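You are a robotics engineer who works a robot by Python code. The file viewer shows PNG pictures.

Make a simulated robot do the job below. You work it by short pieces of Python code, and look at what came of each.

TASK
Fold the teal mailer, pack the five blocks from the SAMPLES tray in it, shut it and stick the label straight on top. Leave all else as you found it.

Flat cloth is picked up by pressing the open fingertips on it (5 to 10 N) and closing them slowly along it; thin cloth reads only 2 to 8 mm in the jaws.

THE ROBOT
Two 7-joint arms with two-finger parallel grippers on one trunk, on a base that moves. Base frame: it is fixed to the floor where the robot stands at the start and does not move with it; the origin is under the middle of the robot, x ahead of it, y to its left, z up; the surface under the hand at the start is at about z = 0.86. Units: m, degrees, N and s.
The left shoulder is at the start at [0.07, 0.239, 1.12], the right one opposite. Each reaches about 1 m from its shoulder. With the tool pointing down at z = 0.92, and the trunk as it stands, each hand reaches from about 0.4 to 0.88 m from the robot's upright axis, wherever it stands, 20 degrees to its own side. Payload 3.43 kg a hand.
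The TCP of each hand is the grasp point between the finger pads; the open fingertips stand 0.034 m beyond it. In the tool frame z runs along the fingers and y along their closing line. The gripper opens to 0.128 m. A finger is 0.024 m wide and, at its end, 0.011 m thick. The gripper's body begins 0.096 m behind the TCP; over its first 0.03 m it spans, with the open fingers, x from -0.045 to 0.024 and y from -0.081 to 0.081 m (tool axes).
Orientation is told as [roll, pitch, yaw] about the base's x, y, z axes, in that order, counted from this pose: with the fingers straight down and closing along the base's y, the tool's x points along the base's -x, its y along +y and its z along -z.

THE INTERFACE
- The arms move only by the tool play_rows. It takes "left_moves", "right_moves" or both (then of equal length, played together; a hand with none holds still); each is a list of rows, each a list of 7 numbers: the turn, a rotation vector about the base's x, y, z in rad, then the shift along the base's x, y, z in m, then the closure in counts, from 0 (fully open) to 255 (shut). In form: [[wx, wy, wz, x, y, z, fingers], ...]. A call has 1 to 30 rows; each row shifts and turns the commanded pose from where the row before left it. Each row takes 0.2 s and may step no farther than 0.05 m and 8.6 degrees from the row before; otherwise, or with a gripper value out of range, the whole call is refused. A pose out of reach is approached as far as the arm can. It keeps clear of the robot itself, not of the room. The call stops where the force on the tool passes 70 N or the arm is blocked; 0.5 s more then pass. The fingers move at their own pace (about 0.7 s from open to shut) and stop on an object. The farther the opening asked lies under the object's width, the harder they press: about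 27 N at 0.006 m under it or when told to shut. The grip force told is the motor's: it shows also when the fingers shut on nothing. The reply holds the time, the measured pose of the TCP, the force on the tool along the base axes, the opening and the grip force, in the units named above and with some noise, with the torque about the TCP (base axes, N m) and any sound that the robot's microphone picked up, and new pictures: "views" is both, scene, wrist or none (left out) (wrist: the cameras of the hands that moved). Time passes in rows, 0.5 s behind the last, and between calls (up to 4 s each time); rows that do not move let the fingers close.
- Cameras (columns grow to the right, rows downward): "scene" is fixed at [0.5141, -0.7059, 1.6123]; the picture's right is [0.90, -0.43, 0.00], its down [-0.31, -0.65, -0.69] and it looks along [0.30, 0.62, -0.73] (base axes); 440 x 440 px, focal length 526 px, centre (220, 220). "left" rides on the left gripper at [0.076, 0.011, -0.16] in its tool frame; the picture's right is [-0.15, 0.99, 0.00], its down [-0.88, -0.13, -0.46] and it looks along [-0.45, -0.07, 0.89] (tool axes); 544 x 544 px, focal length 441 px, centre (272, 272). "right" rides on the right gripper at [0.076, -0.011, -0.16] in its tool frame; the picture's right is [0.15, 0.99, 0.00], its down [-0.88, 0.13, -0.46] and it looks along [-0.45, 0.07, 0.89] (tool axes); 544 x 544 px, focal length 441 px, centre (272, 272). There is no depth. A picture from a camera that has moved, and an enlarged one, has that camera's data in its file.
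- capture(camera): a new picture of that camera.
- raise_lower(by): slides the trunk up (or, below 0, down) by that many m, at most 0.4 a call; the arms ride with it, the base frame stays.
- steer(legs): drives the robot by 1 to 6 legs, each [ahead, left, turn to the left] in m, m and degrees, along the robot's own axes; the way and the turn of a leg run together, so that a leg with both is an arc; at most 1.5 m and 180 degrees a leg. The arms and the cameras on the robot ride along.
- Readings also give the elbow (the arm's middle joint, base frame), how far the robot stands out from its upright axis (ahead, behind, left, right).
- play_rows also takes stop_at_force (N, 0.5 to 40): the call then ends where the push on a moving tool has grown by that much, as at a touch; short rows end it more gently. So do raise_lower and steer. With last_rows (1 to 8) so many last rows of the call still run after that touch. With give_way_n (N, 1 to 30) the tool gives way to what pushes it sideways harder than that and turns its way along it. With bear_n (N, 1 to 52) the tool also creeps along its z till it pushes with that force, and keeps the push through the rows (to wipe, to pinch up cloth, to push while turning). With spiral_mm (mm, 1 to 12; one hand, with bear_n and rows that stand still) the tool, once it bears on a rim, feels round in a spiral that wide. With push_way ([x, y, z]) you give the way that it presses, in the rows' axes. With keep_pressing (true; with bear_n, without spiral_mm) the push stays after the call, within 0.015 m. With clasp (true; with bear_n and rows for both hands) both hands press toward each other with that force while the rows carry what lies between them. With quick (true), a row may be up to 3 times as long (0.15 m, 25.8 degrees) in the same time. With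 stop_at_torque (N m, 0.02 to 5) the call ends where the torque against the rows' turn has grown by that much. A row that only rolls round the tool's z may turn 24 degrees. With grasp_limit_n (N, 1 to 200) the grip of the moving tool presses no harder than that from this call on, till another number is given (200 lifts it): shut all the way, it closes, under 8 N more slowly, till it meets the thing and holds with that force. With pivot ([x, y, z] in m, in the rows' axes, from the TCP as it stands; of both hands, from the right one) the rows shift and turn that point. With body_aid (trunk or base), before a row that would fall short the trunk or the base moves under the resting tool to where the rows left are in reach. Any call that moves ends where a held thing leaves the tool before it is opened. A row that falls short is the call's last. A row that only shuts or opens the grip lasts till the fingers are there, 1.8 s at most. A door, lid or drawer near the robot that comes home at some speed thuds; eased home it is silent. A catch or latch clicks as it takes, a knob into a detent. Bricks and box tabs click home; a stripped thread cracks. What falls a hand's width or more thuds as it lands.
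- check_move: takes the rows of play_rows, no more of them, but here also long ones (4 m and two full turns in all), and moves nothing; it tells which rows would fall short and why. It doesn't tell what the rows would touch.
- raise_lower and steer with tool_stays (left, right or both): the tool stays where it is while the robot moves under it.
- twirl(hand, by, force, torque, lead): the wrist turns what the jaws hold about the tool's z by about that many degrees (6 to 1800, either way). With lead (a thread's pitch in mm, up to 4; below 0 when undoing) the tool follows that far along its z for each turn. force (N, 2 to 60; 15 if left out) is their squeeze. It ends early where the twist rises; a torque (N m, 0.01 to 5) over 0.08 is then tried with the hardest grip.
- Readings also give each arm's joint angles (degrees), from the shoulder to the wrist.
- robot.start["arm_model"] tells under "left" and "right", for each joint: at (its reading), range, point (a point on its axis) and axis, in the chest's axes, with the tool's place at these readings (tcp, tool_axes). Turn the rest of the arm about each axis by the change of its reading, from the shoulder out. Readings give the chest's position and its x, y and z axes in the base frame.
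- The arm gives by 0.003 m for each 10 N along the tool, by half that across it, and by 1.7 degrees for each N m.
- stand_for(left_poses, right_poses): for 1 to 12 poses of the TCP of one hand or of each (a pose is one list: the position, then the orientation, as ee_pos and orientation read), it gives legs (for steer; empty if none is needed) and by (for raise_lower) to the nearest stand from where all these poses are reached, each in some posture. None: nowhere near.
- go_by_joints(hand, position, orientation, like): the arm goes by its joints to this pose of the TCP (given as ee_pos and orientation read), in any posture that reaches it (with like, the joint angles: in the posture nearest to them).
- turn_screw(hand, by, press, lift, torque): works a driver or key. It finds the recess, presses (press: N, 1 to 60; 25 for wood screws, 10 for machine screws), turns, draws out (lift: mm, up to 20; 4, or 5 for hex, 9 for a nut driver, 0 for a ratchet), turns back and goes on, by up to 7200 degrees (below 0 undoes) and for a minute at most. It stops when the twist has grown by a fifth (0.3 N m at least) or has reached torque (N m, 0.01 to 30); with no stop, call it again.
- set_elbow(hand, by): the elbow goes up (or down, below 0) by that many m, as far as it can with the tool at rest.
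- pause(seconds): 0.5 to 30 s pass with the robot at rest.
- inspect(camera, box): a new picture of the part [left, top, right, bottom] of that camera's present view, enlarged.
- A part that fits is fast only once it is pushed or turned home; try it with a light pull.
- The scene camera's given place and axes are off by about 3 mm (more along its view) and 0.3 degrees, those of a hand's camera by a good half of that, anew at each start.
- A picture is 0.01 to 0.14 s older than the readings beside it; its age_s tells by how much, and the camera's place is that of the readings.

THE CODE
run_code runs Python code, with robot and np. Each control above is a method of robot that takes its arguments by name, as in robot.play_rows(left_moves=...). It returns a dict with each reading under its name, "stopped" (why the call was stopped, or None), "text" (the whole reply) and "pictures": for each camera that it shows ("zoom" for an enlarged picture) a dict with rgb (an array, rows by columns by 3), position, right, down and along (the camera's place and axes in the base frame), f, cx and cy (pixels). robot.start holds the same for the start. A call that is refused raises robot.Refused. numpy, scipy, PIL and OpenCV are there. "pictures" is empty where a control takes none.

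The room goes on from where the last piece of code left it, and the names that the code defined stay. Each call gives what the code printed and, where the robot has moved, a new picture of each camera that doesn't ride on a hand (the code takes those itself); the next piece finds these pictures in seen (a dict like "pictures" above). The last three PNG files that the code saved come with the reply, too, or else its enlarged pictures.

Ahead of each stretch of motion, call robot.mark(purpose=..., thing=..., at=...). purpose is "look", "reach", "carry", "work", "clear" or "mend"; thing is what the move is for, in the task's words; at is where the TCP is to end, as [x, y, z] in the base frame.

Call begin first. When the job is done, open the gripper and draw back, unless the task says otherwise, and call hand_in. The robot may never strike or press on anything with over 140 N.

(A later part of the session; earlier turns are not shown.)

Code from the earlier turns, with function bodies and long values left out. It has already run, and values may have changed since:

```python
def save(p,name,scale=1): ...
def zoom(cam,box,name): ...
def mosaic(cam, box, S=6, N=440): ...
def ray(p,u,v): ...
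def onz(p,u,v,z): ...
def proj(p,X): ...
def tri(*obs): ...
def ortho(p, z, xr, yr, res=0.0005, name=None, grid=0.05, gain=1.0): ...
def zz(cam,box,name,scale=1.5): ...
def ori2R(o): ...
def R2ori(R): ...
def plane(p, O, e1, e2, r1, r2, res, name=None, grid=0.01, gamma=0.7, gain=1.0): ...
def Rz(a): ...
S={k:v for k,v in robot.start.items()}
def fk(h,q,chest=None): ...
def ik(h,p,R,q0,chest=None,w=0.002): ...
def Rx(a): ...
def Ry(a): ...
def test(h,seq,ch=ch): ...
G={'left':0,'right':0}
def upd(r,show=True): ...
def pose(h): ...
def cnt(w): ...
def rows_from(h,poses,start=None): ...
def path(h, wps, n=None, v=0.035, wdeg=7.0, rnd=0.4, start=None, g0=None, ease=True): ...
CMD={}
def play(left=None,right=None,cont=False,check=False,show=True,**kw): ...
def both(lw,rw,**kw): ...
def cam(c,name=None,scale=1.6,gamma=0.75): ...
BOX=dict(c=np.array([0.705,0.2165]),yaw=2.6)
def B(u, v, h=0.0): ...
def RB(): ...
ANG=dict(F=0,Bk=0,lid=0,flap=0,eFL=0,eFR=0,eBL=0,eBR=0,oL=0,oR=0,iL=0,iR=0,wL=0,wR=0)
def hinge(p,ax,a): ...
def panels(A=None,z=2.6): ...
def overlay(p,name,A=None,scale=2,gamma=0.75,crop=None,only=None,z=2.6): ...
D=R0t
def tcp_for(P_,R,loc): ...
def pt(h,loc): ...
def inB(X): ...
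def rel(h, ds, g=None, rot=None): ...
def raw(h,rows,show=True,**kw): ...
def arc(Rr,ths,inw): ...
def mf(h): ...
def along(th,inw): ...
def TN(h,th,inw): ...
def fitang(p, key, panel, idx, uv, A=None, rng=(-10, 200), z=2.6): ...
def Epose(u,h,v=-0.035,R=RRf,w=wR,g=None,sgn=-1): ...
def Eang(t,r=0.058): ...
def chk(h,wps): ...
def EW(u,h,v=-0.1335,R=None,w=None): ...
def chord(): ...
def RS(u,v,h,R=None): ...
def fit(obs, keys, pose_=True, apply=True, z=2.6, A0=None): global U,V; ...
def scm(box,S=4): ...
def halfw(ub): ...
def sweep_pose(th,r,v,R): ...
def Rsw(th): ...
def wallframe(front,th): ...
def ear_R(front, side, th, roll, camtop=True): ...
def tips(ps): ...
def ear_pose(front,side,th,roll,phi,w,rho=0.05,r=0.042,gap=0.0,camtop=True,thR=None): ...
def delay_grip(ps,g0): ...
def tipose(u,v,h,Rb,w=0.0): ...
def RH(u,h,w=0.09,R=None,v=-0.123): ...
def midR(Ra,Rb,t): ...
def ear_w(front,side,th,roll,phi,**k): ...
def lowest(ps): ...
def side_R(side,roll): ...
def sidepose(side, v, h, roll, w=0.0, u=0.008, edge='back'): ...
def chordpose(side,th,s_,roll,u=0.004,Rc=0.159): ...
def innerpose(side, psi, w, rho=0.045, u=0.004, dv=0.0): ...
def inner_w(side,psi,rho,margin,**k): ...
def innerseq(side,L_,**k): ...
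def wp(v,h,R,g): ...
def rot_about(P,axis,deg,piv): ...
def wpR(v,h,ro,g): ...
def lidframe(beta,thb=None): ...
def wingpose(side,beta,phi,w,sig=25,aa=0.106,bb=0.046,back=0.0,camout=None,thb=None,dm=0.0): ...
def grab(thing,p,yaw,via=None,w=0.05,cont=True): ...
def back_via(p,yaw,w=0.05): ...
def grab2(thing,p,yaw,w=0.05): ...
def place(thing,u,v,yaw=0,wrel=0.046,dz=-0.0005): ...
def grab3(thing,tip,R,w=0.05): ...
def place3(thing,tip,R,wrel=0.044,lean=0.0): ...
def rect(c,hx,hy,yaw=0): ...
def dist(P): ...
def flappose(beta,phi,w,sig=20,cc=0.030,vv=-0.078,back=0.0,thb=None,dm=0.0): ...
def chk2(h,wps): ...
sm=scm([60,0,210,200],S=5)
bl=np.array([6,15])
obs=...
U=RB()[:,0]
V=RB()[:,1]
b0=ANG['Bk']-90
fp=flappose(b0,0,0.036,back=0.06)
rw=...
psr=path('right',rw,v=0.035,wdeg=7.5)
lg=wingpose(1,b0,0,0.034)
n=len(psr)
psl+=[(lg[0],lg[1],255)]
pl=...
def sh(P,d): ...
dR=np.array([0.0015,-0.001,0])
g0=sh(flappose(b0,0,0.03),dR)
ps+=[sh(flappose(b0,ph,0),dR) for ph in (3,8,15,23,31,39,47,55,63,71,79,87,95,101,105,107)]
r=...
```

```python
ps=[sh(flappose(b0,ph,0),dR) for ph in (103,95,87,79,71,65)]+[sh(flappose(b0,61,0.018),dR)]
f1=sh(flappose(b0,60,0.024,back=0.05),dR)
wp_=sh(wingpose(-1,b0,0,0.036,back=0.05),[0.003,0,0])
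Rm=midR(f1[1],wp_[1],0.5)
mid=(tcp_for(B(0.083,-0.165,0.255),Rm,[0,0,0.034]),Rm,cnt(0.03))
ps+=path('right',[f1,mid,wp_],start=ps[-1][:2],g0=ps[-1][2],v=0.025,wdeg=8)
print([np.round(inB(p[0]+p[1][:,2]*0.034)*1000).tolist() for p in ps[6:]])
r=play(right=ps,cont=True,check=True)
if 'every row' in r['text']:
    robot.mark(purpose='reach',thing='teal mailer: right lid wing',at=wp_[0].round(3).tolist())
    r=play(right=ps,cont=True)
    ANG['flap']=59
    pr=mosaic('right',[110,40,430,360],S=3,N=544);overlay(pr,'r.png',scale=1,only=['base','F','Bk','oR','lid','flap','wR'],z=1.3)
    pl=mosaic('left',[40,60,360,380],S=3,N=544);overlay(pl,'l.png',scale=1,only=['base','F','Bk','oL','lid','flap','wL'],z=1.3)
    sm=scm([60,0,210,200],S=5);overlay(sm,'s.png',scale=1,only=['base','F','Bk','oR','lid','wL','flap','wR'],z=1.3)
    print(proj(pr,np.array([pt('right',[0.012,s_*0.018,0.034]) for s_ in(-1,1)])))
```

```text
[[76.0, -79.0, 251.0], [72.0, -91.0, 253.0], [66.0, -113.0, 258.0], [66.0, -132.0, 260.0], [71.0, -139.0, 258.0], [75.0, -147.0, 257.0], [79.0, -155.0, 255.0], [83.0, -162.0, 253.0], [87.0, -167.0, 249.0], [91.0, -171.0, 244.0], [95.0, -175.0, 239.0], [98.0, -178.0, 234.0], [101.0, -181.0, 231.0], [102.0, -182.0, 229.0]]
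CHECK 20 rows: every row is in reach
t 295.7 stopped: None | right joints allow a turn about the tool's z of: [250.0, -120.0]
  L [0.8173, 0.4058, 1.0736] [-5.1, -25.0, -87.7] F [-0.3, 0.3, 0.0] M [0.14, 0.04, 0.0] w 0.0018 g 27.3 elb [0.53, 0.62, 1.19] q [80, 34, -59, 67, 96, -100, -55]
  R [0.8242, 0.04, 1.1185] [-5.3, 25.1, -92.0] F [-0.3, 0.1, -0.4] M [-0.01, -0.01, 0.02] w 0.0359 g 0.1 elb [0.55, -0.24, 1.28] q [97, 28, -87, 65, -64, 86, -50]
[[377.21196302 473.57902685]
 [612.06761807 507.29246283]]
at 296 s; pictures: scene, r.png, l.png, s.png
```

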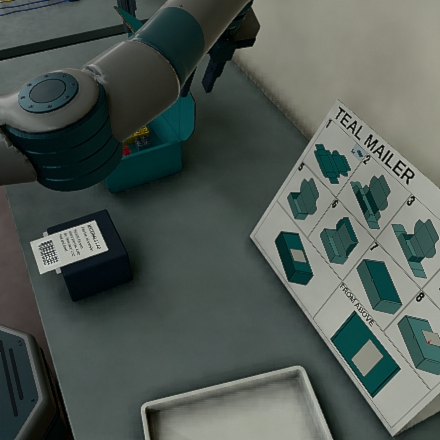

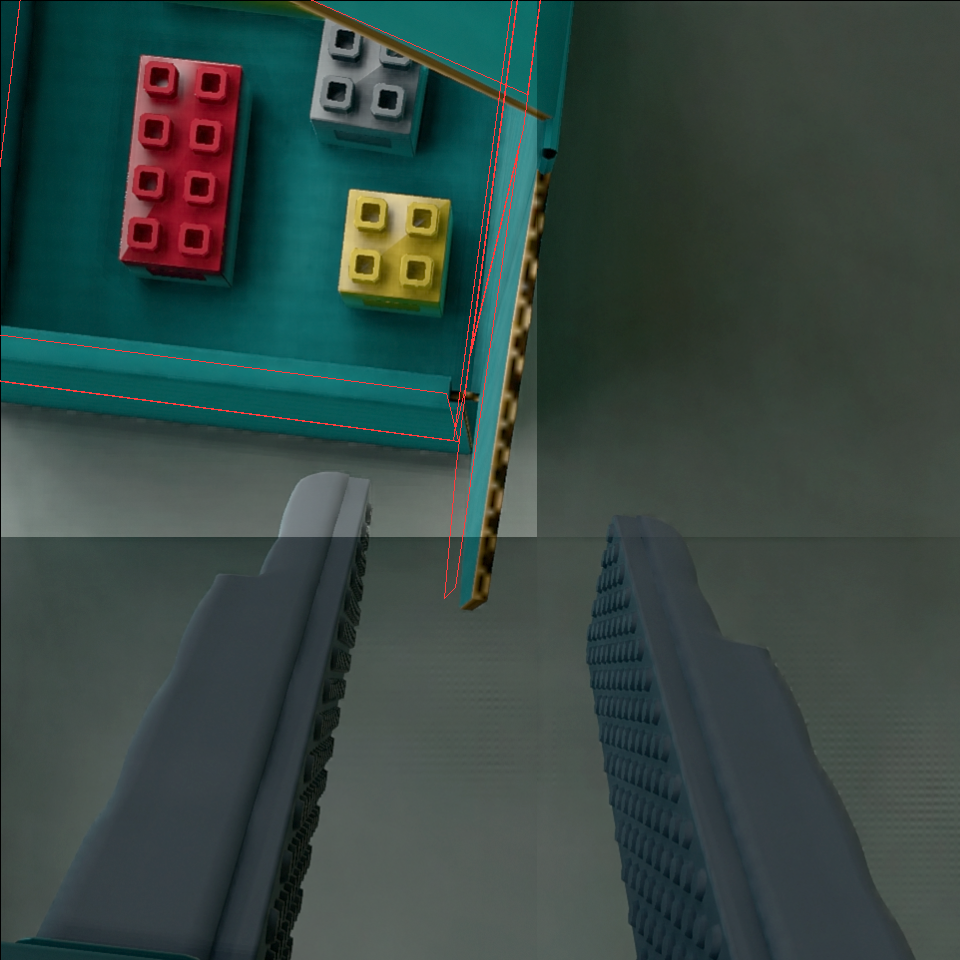

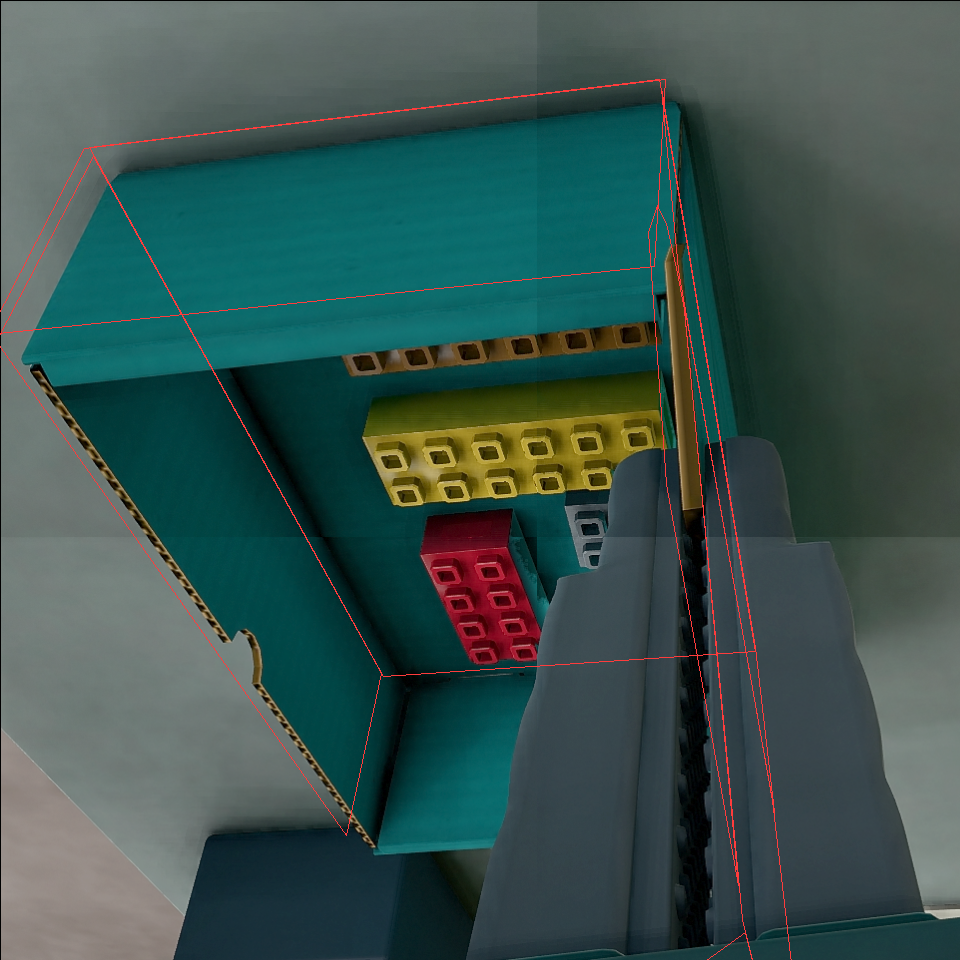

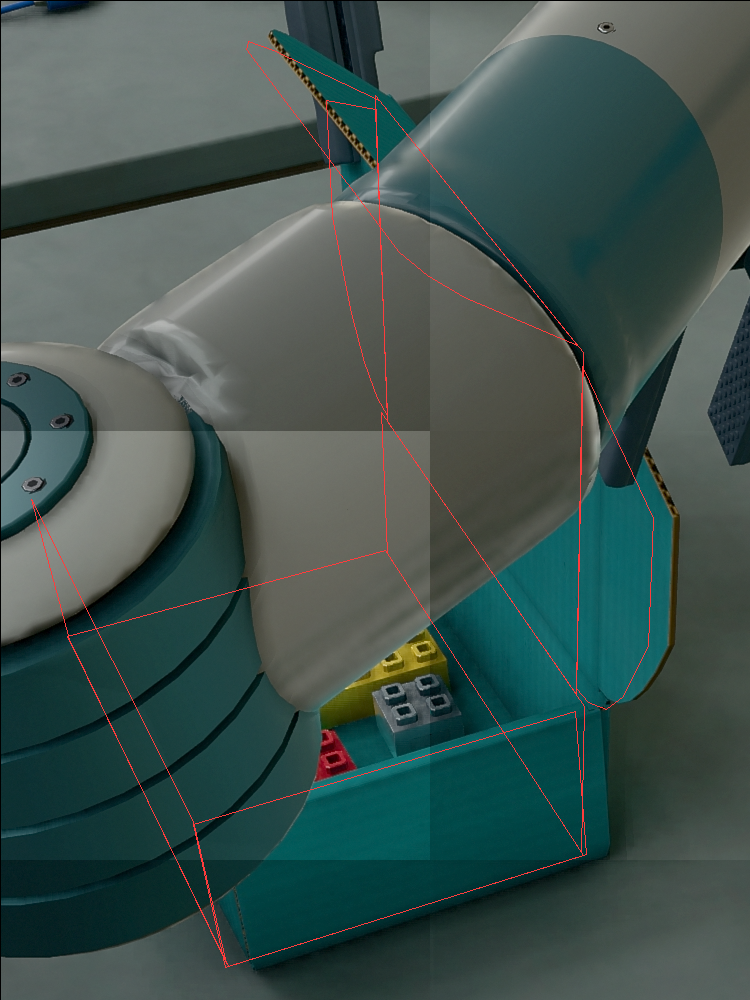

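```python
br=np.array([-3,7]);A_=np.array
obs=[(pr,1,'wR',5,A_((484,600))-br),(pr,1,'wR',6,A_((543,173))-br),(pr,1,'oR',3,A_((472,453))-br),(pr,1,'flap',0,A_((548,118))-br),(pr,1,'flap',(0,1),A_((310,6))-br),
(pl,1,'oL',0,A_((118,175))-bl),(pl,1,'oL',3,A_((679,102))-bl),(pl,1,'oL',1,A_((24,360))-bl),(pl,1,'wL',4,A_((675,250))-bl),(pl,1,'wL',5,A_((692,513))-bl),
(sm,1,'wR',5,(675,516)),(sm,1,'oR',0,(254,968)),(sm,1,'oR',3,(608,858)),(sm,1,'flap',(3,4),(330,108))]
fit(obs,['Bk','flap'],z=1.3,apply=True)
b0=ANG['Bk']-90
H,a,n=lidframe(b0)
def inlid(X):
    d=inB(X)-H;return np.round(np.array([d@a,d[1],d@n])*1000,1)
print('left tip in lid frame',inlid(pt('left',[0,0,0.034])),R2ori(wingpose(1,b0,0,0)[1]),S['left_orientation'])
# wing corner seen from the left fingers
o,d=ray(pl,*(A_((692,513))-bl));Pl,Rl=pose('left');t=((Pl-o)@Rl[:,1])/(d@Rl[:,1]);print(t,inlid(o+d*t))
print(np.round(Rl.T@(panels(z=1.3)['wL'][5]-pt('left',[0,0,0.034]))*1000,1))
```

```text
c [0.7253 0.2304] yaw 1.02 {'Bk': 85.9, 'flap': 51.0} res mm [ 0.2  2.1  0.6 -0.7  2.1  2.1  1.1  0.4 -1.8 -1.2  0.4  3.2 -0.3 -0.6
  0.7 -0.8  1.5 -0.7 -0.2 -1.3  0.4 -2.9  0.6 -1.  -2.1  0.6]
left tip in lid frame [105.1 159.3   0.2] [ -4.52790869 -24.93146971 -87.06954432] [-5.1, -25.0, -87.7]
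0.18412569468887713 [121.4 178.7  -0.3]
[ 13.   -0.4 -28.1]
at 296 s; pictures: none, as the robot has not moved
```

```python
rg=wingpose(-1,b0,0,0.03,aa=0.105,bb=0.045)
Lg=pose('left')
aW=RB()@a;HL=B(*(H+[0,0.115,0]));HR=B(*(H-[0,0.115,0]))
psr=path('right',[rg],n=4)+[rg,(rg[0],rg[1],255)]
psl=[(Lg[0],Lg[1],255)]*len(psr)
for ph in (3,8,15,23,31,39,47,55,63,71,79,86,92,95):
    psl.append(rot_about(Lg,aW,ph,HL)+(255,));psr.append(rot_about(rg[:2],aW,-ph,HR)+(255,))
print(inlid(psl[-1][0]+psl[-1][1][:,2]*0.034),inlid(psr[-1][0]+psr[-1][1][:,2]*0.034))
r=play(left=psl,right=psr,check=True)
if 'every row' in r['text']:
    robot.mark(purpose='work',thing='teal mailer: fold both lid wings in',at=psr[-1][0].round(3).tolist())
    r=play(left=psl,right=psr)
    ANG.update(wL=95,wR=95)
    pr=cam('right');overlay(pr,'r.png',scale=1.6,only=['base','F','Bk','oR','oL','lid','flap','wR','wL'],z=1.3)
    pl=cam('left');overlay(pl,'l.png',scale=1.6,only=['base','F','Bk','oL','oR','lid','flap','wL','wR'],z=1.3)
    sm=scm([40,0,220,200],S=5);overlay(sm,'s.png',scale=1,only=['base','F','Bk','oR','lid','wL','flap','wR'],z=1.3)
```

```text
[105.1 111.   44.1] [ 105.  -111.1   44.8]
CHECK 20 rows: every row is in reach
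t 300.7 stopped: None | left joints allow a turn about the tool's z of: [240.0, -110.0] / right joints allow a turn about the tool's z of: [90.0, -250.0]
  L [0.7588, 0.3425, 1.0773] [-0.4, -20.8, 4.8] F [0.4, -4.4, 0.0] M [0.11, -0.01, -0.32] w 0.0021 g 27.5 elb [0.53, 0.63, 1.2] q [83, 34, -68, 106, 68, -102, 70]
  R [0.763, 0.1212, 1.0787] [0.4, 20.6, 176.6] F [-0.7, 4.2, -0.6] M [-0.06, 0.01, 0.3] w 0.0019 g 27.3 elb [0.55, -0.18, 1.36] q [110, 20, -107, 98, -94, 75, 83]
at 301 s; pictures: scene, r.png, l.png, s.png
```

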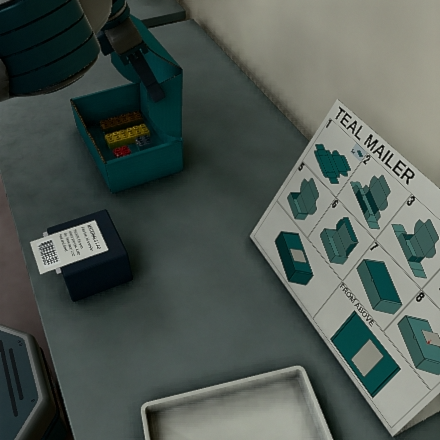

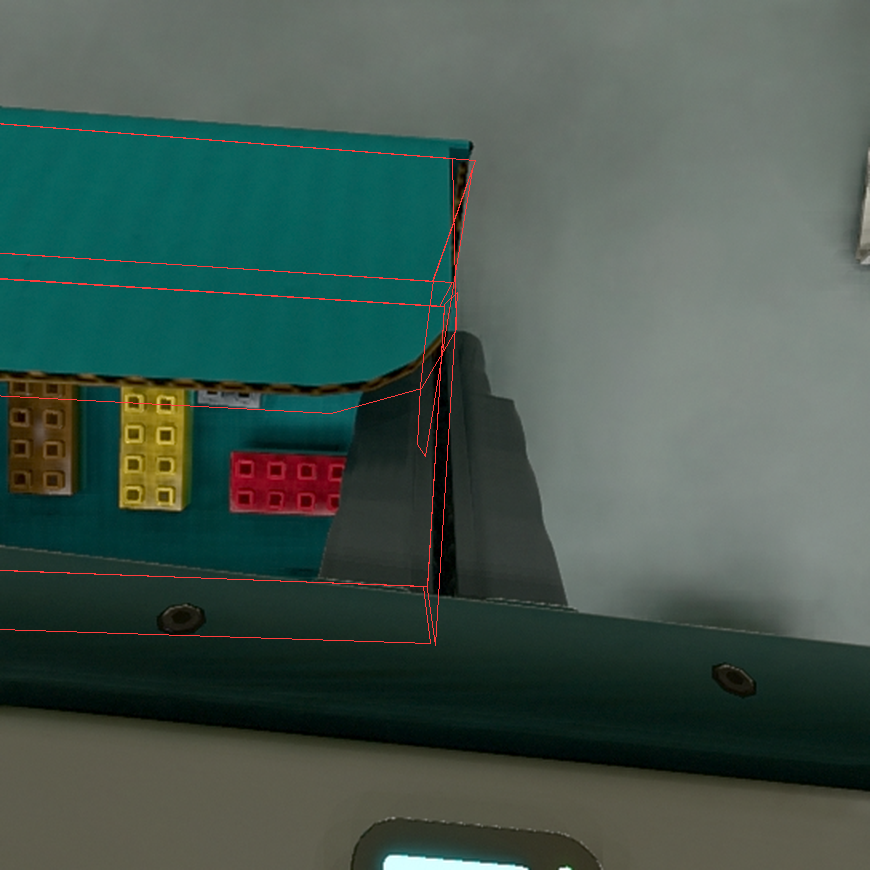

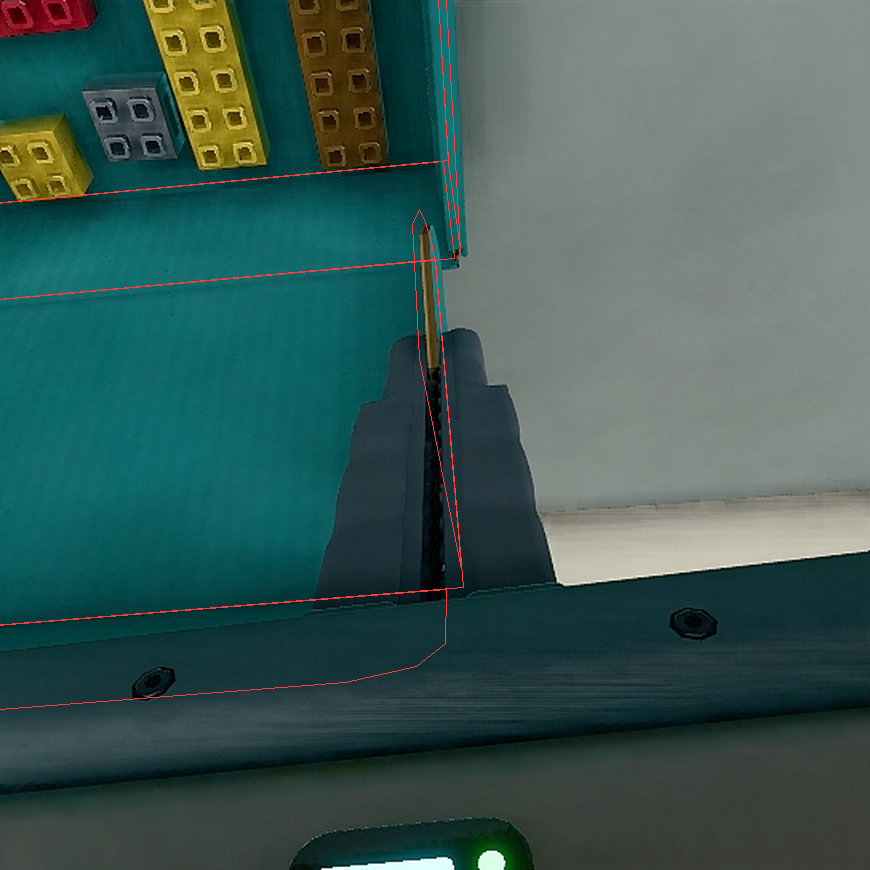

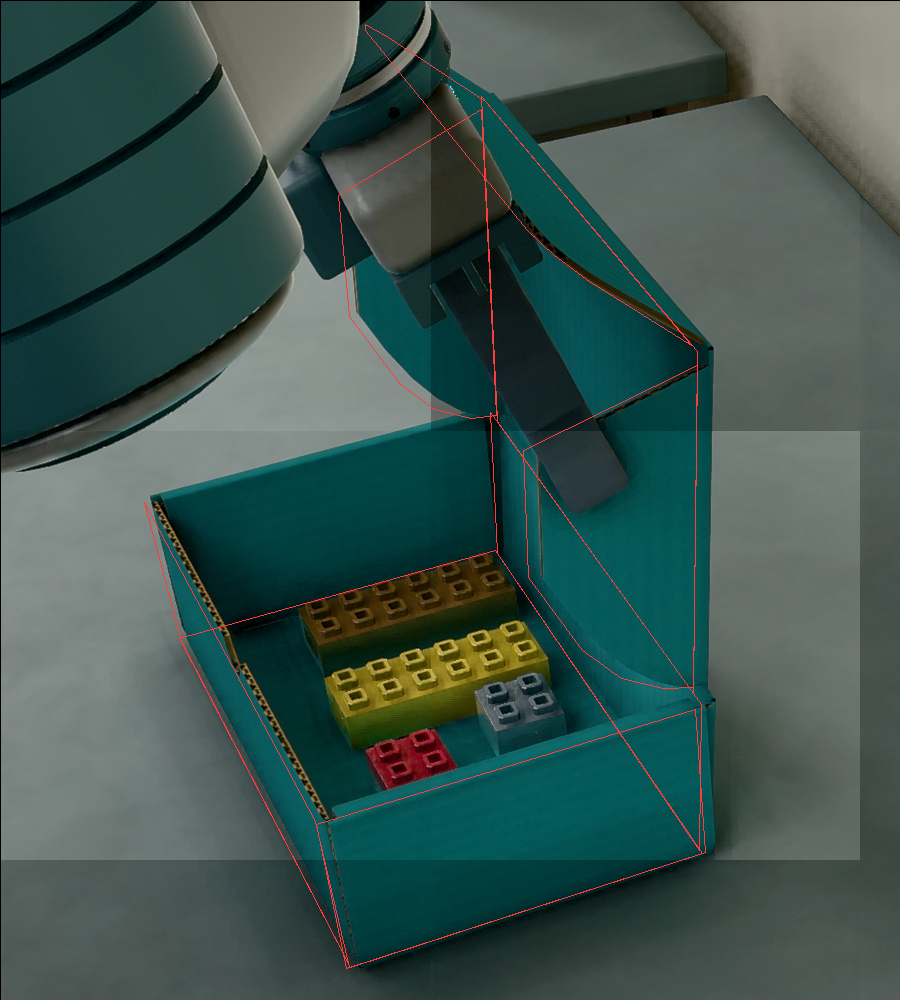

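```python
BOX['c']=BOX['c']+np.array([0.003,0.0]);HH=B(*H)
L1,R1=CMD['left'],CMD['right']
angs=[2,6,12,19,26,33,40,45,48,49]
def lean(P,d): 
    p,R=rot_about(P,V,-d,HH);return (p+U*0.035*d/49,R,255)
psl=[lean(L1,d) for d in angs];psr=[lean(R1,d) for d in angs]
def back(P,d,g): return (P[0]-P[1][:,2]*d,P[1],g)
r=play(left=psl+[back(psl[-1],0.02,255),back(psl[-1],0.04,255)],right=psr+[back(psr[-1],0.02,255),back(psr[-1],0.04,255)],cont=True,check=True)
```

```text
CHECK 12 rows: every row is in reach
at 301 s; pictures: scene
```

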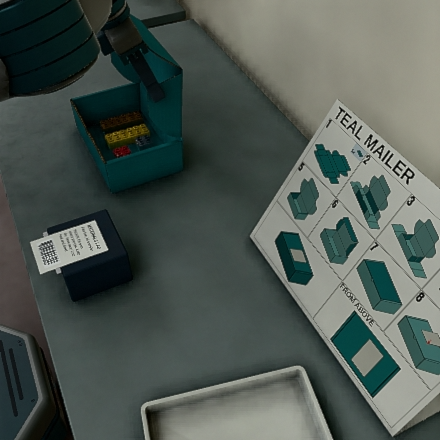

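```python
robot.mark(purpose='work',thing='teal mailer: lean the lid, wings inside the side walls',at=psr[-1][0].round(3).tolist())
r=play(left=psl,right=psr,cont=True)
BOX['c']=BOX['c']+U[:2]*0.035;ANG['lid']=49
pr=cam('right');overlay(pr,'r.png',scale=1.6,only=['base','F','Bk','oR','oL','lid','flap','wR','wL'],z=1.3)
pl=cam('left');overlay(pl,'l.png',scale=1.6,only=['base','F','Bk','oL','oR','lid','flap','wL','wR'],z=1.3)
sm=scm([50,20,230,200],S=5);overlay(sm,'s.png',scale=1,only=['base','F','Bk','oR','lid','wL','flap','wR'],z=1.3)
```

```text
t 303.2 stopped: None | left joints allow a turn about the tool's z of: [310.0, -160.0] / right joints allow a turn about the tool's z of: [30.0, -330.0]
  L [0.7071, 0.3413, 0.9922] [-9.1, -69.8, 12.2] F [0.2, -2.8, 0.6] M [0.26, 0.1, -0.04] w 0.0021 g 26.5 elb [0.46, 0.67, 1.08] q [63, 42, -89, 134, -7, -95, 93]
  R [0.7117, 0.1201, 0.9915] [-9.1, 69.5, 169.2] F [-1.5, 3.4, 1.4] M [-0.21, -0.15, 0.18] w 0.002 g 27.0 elb [0.59, -0.13, 1.28] q [98, 12, -129, 127, -164, 100, 136]
at 303 s; pictures: scene, r.png, l.png, s.png
```

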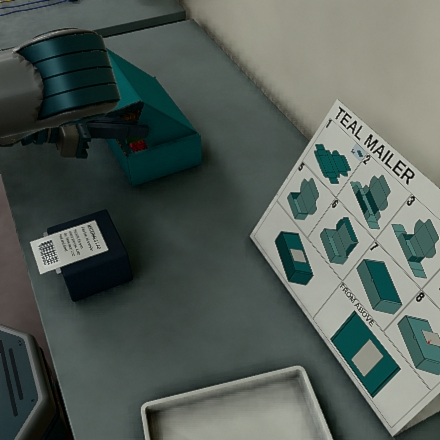

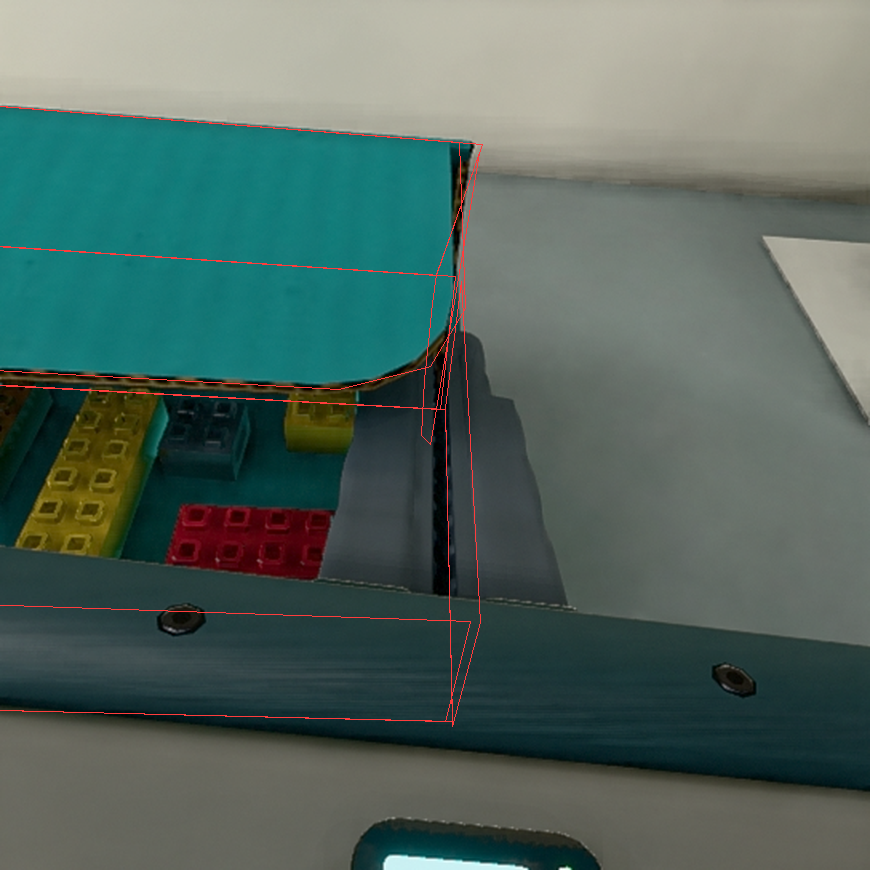

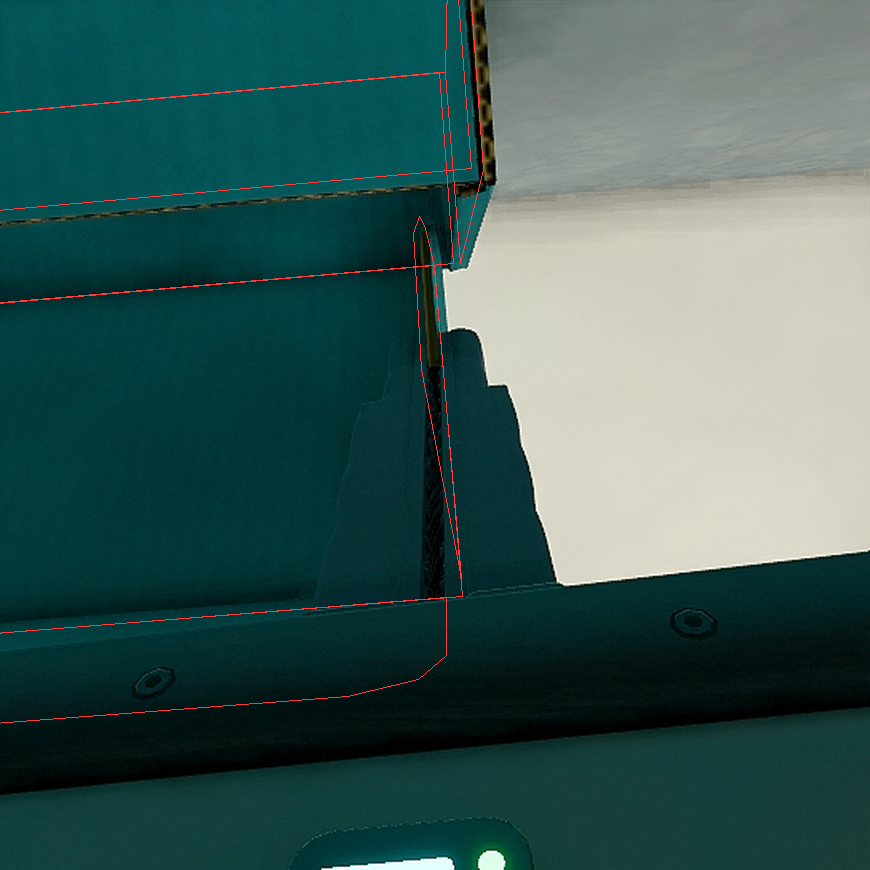

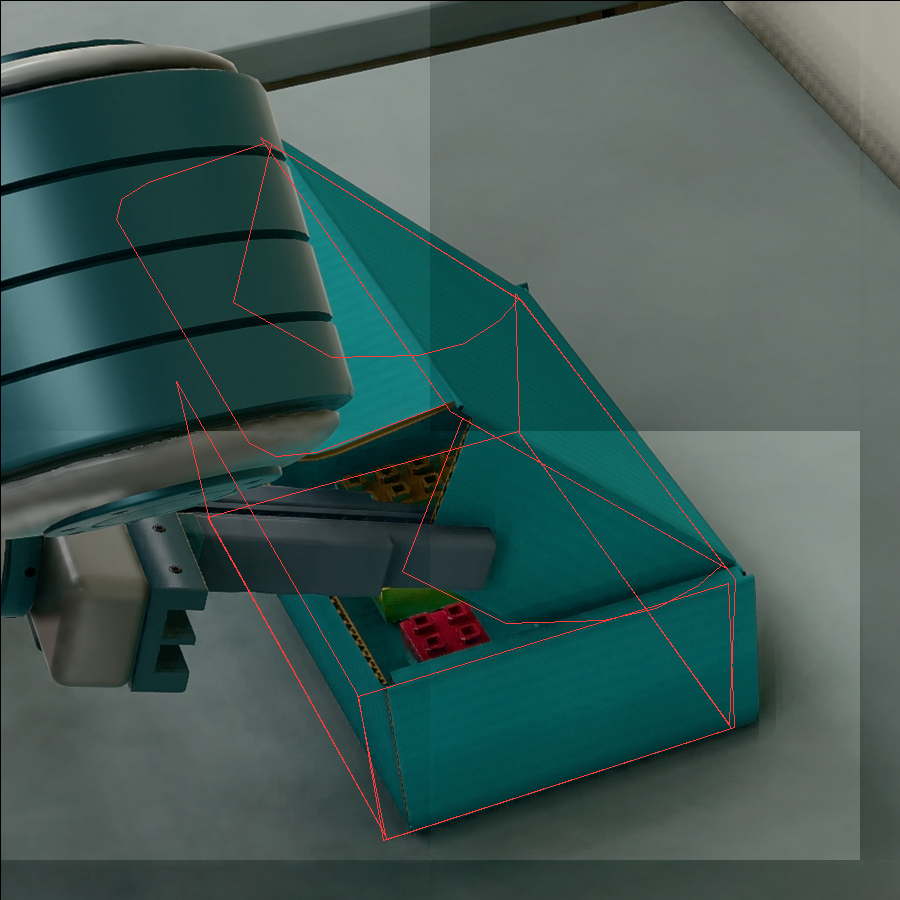

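```python
BOX['c']=BOX['c']+np.array([0.008,0.0005]);ANG.update(Bk=89.5,lid=45.5)
L2,R2=CMD['left'],CMD['right']
g=cnt(0.015)
l_b=back(L2,0.042,g);r_b=back(R2,0.042,g)
tl=inB(l_b[0]+l_b[1][:,2]*0.034);tr=inB(r_b[0]+r_b[1][:,2]*0.034);print(tl,tr)
RF=Ry(-40)@Rz(180)@D
lw=[l_b,tipose(tl[0]+0.002,0.165,tl[2]+0.01,Ry(-62)@D,0.015),tipose(0.01,0.18,0.19,Ry(-30)@D,0.03),tipose(0.115,0.13,0.15,Ry(-5)@D,0.07),tipose(0.118,0.01,0.11,D,0.09),tipose(0.114,0.0,0.058,D,0.09)]
rw=[r_b,tipose(tr[0]-0.002,-0.16,tr[2]+0.012,Ry(-64)@Rz(180)@D,0.015),tipose(-0.10,-0.155,0.235,Ry(-48)@Rz(180)@D,0.03),tipose(-0.095,0.0,0.235,RF,0.05)]
psl=[(L2[0],L2[1],g)]+path('left',lw,start=L2,g0=g,v=0.035,wdeg=7.5,rnd=0.3)
psr=[(R2[0],R2[1],g)]+path('right',rw,start=R2,g0=g,n=len(psl)-1,rnd=0.3)
for a_,b_ in zip(psl,psr): print(np.round(inB(a_[0]+a_[1][:,2]*0.034)*1000),np.round(inB(b_[0]+b_[1][:,2]*0.034)*1000))
r=play(left=psl,right=psr,cont=True,check=True)
```

```text
[-0.06977749  0.10971877  0.13404843] [-0.07018685 -0.10983537  0.1335643 ]
[-30. 111. 120.] [ -31. -111.  119.]
[-48. 110. 126.] [ -42. -111.  123.]
[-69. 125. 137.] [ -62. -110.  130.]
[-67. 158. 143.] [ -71. -125.  137.]
[-51. 168. 153.] [ -72. -145.  142.]
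[-32. 172. 164.] [ -75. -159.  154.]
[-14. 175. 174.] [ -81. -158.  173.]
[  5. 176. 183.] [ -86. -157.  192.]
[ 30. 170. 181.] [ -92. -156.  211.]
[ 57. 158. 171.] [ -98. -148.  228.]
[ 84. 145. 161.] [ -99. -128.  235.]
[107. 126. 150.] [ -98. -107.  235.]
[116.  95. 138.] [-98. -86. 235.]
[117.  62. 127.] [-97. -65. 235.]
[118.  30. 117.] [-96. -43. 235.]
[117.   7.  94.] [-96. -22. 235.]
[115.   2.  70.] [-95.  -7. 235.]
[114.  -0.  58.] [-95.   0. 235.]
CHECK 18 rows: every row is in reach
at 303 s; pictures: scene
```

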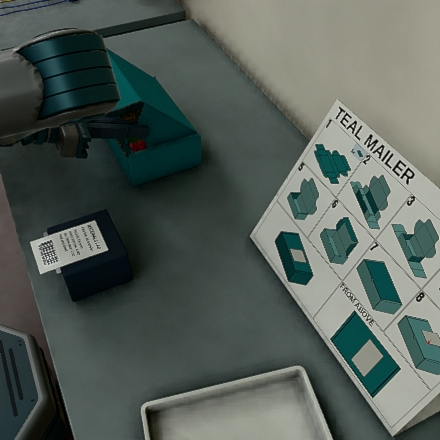

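```python
psl=[(L2[0],L2[1],g),back(L2,0.018,g),back(L2,0.038,g)]+path('left',lw,start=back(L2,0.038,g)[:2],g0=g,v=0.035,wdeg=7.5,rnd=0.3)
psr=[(R2[0],R2[1],g),back(R2,0.018,g),back(R2,0.038,g)]+path('right',rw,start=back(R2,0.038,g)[:2],g0=g,n=len(psl)-3,rnd=0.3)
r=play(left=psl,right=psr,cont=True,check=True)
if 'every row' in r['text']:
    robot.mark(purpose='reach',thing='teal mailer: tuck flap (right hand) and back wall as a stop (left hand)',at=psr[-1][0].round(3).tolist())
    r=play(left=psl,right=psr,cont=True)
    ANG.update(wL=88,wR=88)
    pr=cam('right');overlay(pr,'r.png',scale=1.6,only=['base','F','Bk','oR','oL','lid','flap','wR','wL'],z=1.3)
    pl=cam('left');overlay(pl,'l.png',scale=1.6,only=['base','F','Bk','oL','oR','lid','flap','wL','wR'],z=1.3)
    sm=scm([60,20,240,200],S=5);overlay(sm,'s.png',scale=1,only=['base','F','Bk','oR','lid','wL','flap','wR'],z=1.3)
```

```text
CHECK 19 rows: every row is in reach
t 308.1 stopped: None | left joints allow a turn about the tool's z of: [200.0, -140.0] / right joints allow a turn about the tool's z of: [70.0, -290.0]
  L [0.8846, 0.2355, 0.9519] [-0.1, -0.1, 0.7] F [0.2, 1.0, 0.3] M [0.02, 0.0, 0.02] w 0.0897 g 0.2 elb [0.59, 0.41, 1.19] q [83, 4, -78, 41, 77, -92, 37]
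  R [0.6543, 0.2273, 1.1215] [-0.1, 39.6, -179.0] F [-1.0, 0.3, -0.2] M [0.04, 0.02, 0.01] w 0.05 g 0.0 elb [0.54, -0.09, 1.44] q [120, 6, -108, 119, -108, 78, 115]
at 308 s; pictures: scene, r.png, l.png, s.png
```

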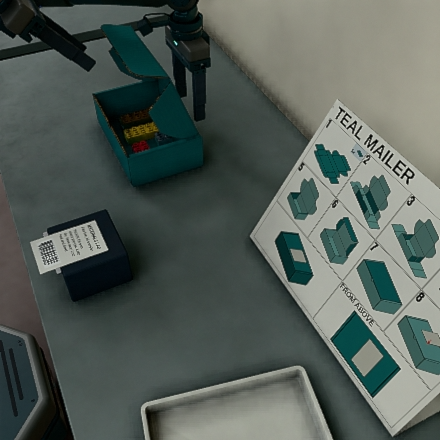

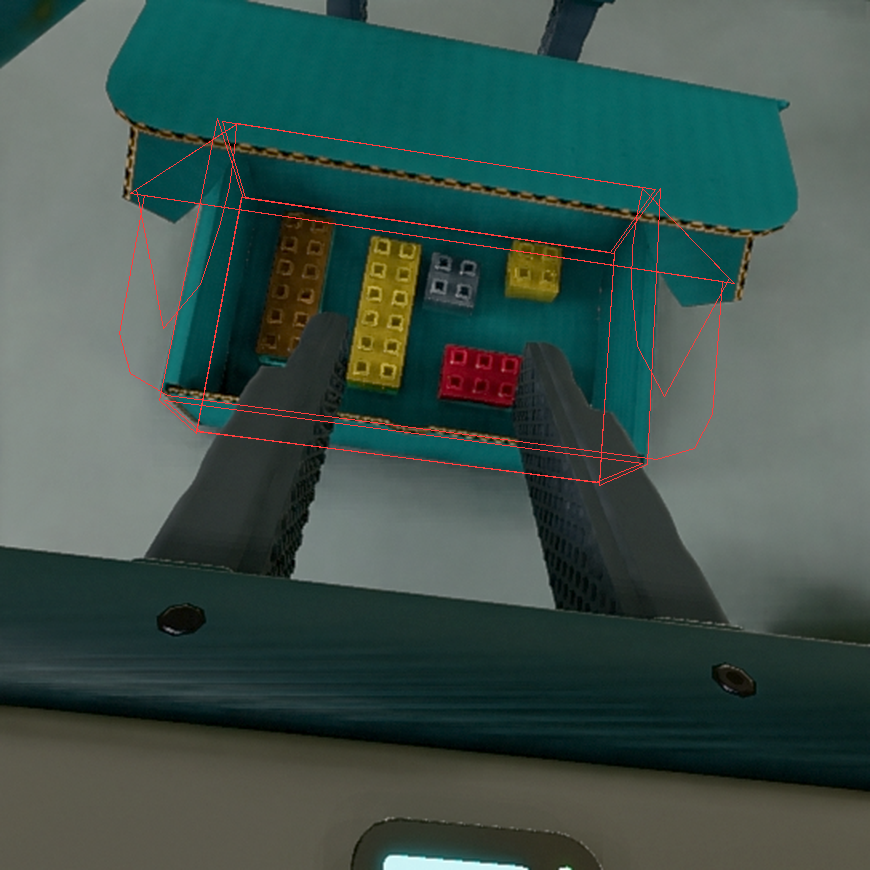

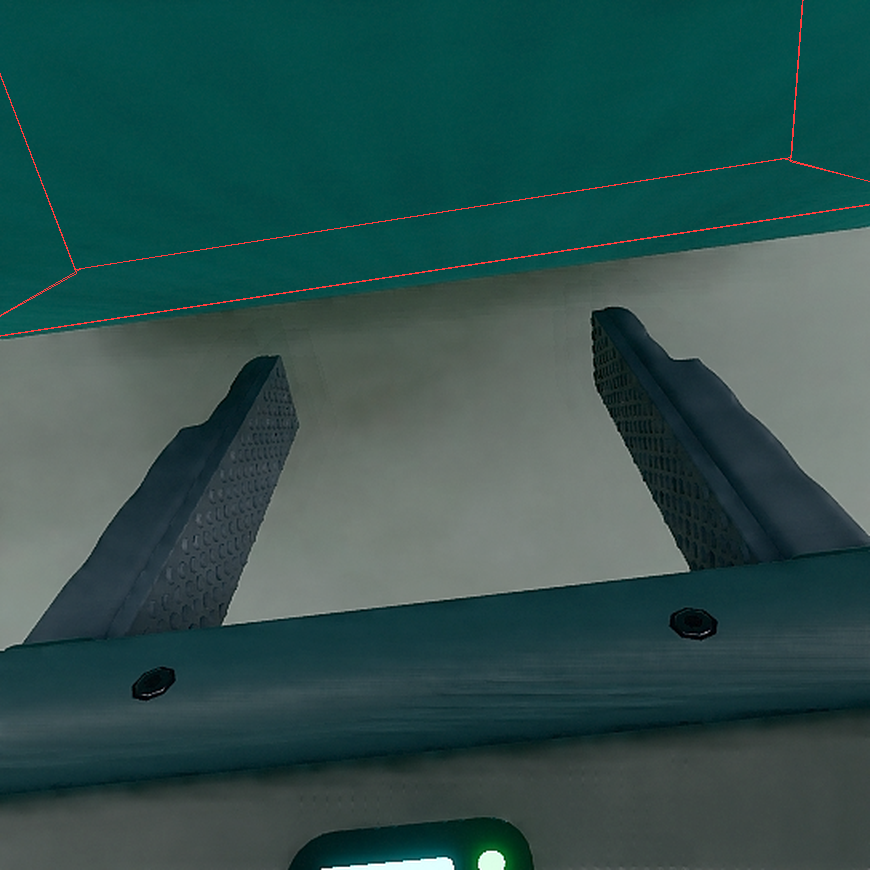

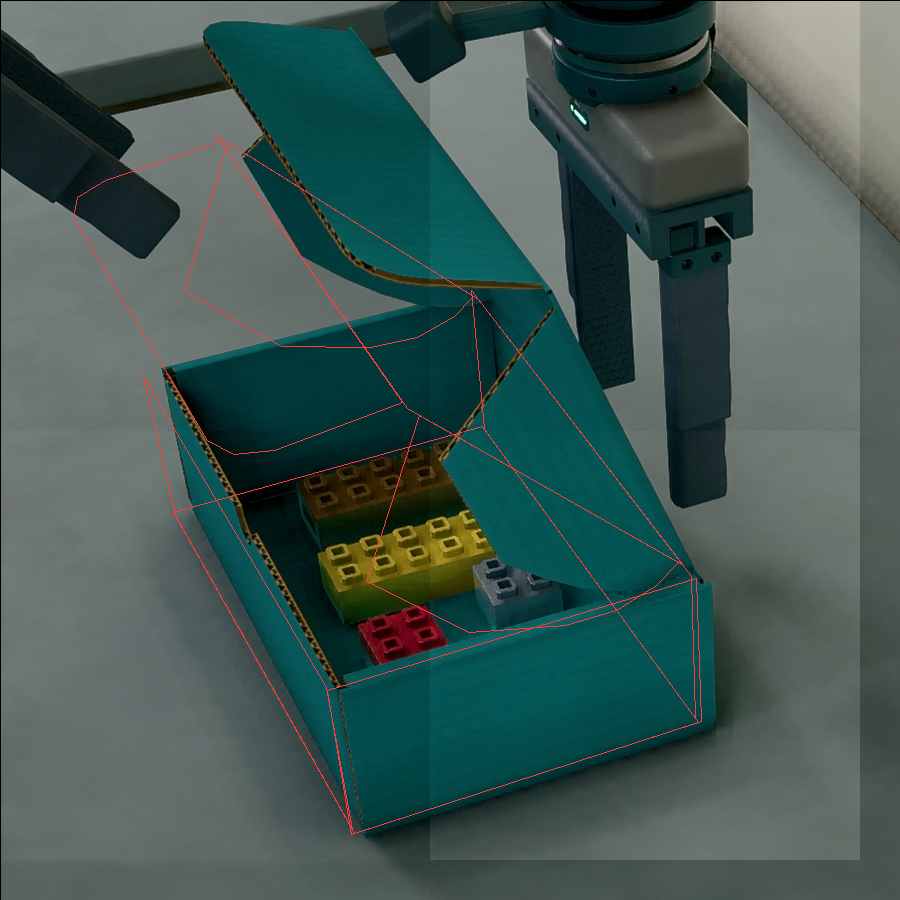

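```python
obs=[(sm,1,'oR',0,(366,837)),(sm,1,'oR',3,(714,727)),(sm,1,'oR',1,(338,690)),(sm,1,'oR',2,(710,586)),(sm,1,'oL',1,(165,370)),
(sm,1,'lid',1,(549,291)),(sm,1,'lid',2,(350,30)),(sm,1,'wR',5,(443,458)),(sm,1,'wR',6,(553,309)),(sm,1,'wL',5,(243,156)),(sm,1,'wL',4,(301,256)),(sm,1,'flap',(3,4),(290,175)),(sm,1,'flap',(0,1),(450,282)),
(pr,1.6,'wL',5,A_((127,197))-[-2,4]),(pr,1.6,'wR',5,A_((739,298))-[-2,4]),(pr,1.6,'wL',4,A_((175,222))-[-2,4]),(pr,1.6,'wR',4,A_((682,305))-[-2,4]),(pr,1.6,'flap',(3,4),A_((450,186))-[-2,4]),(pr,1.6,'lid',1,A_((788,103))-[-2,4])]
fit(obs,['Bk','lid','flap','wL','wR'],z=1.3,A0=dict(lid=18,wL=75,wR=75,Bk=86))
overlay(sm,'s.png',scale=1,only=['base','F','Bk','oR','oL','lid','wL','flap','wR'],z=1.3)
print(proj(pr,panels()['wL'][1:4]),proj(pr,panels()['wR'][1:4]))
z1=zz('right',[70,70,170,170],'z1.png',1.5);z2=zz('right',[380,110,480,210],'z2.png',1.5)
```

```text
c [0.7783 0.2288] yaw -0.13 {'Bk': 90.8, 'lid': 20.1, 'flap': 52.8, 'wL': 81.1, 'wR': 82.6} res mm [-1.3 -1.6  0.5 -1.   0.6 -0.2  0.3 -1.8 -1.3 -0.3 -1.   0.9 -1.5  0.2
 -2.3  0.7 -0.1 -1.5 -0.7  1.7  0.3 -0.1  1.   0.8  0.5 -0.9 -0.7 -0.1
 -0.3 -2.1  1.4 -0.8 -1.3  3.2 -1.7]
[[151.43891912  84.70769249]
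 [143.39690613 102.5989261 ]
 [133.12977745 116.91503   ]] [[405.2869638  128.92279907]
 [407.19790877 147.93071764]
 [412.53392496 164.38507555]]
at 308 s; pictures: s.png, z1.png, z2.png
```

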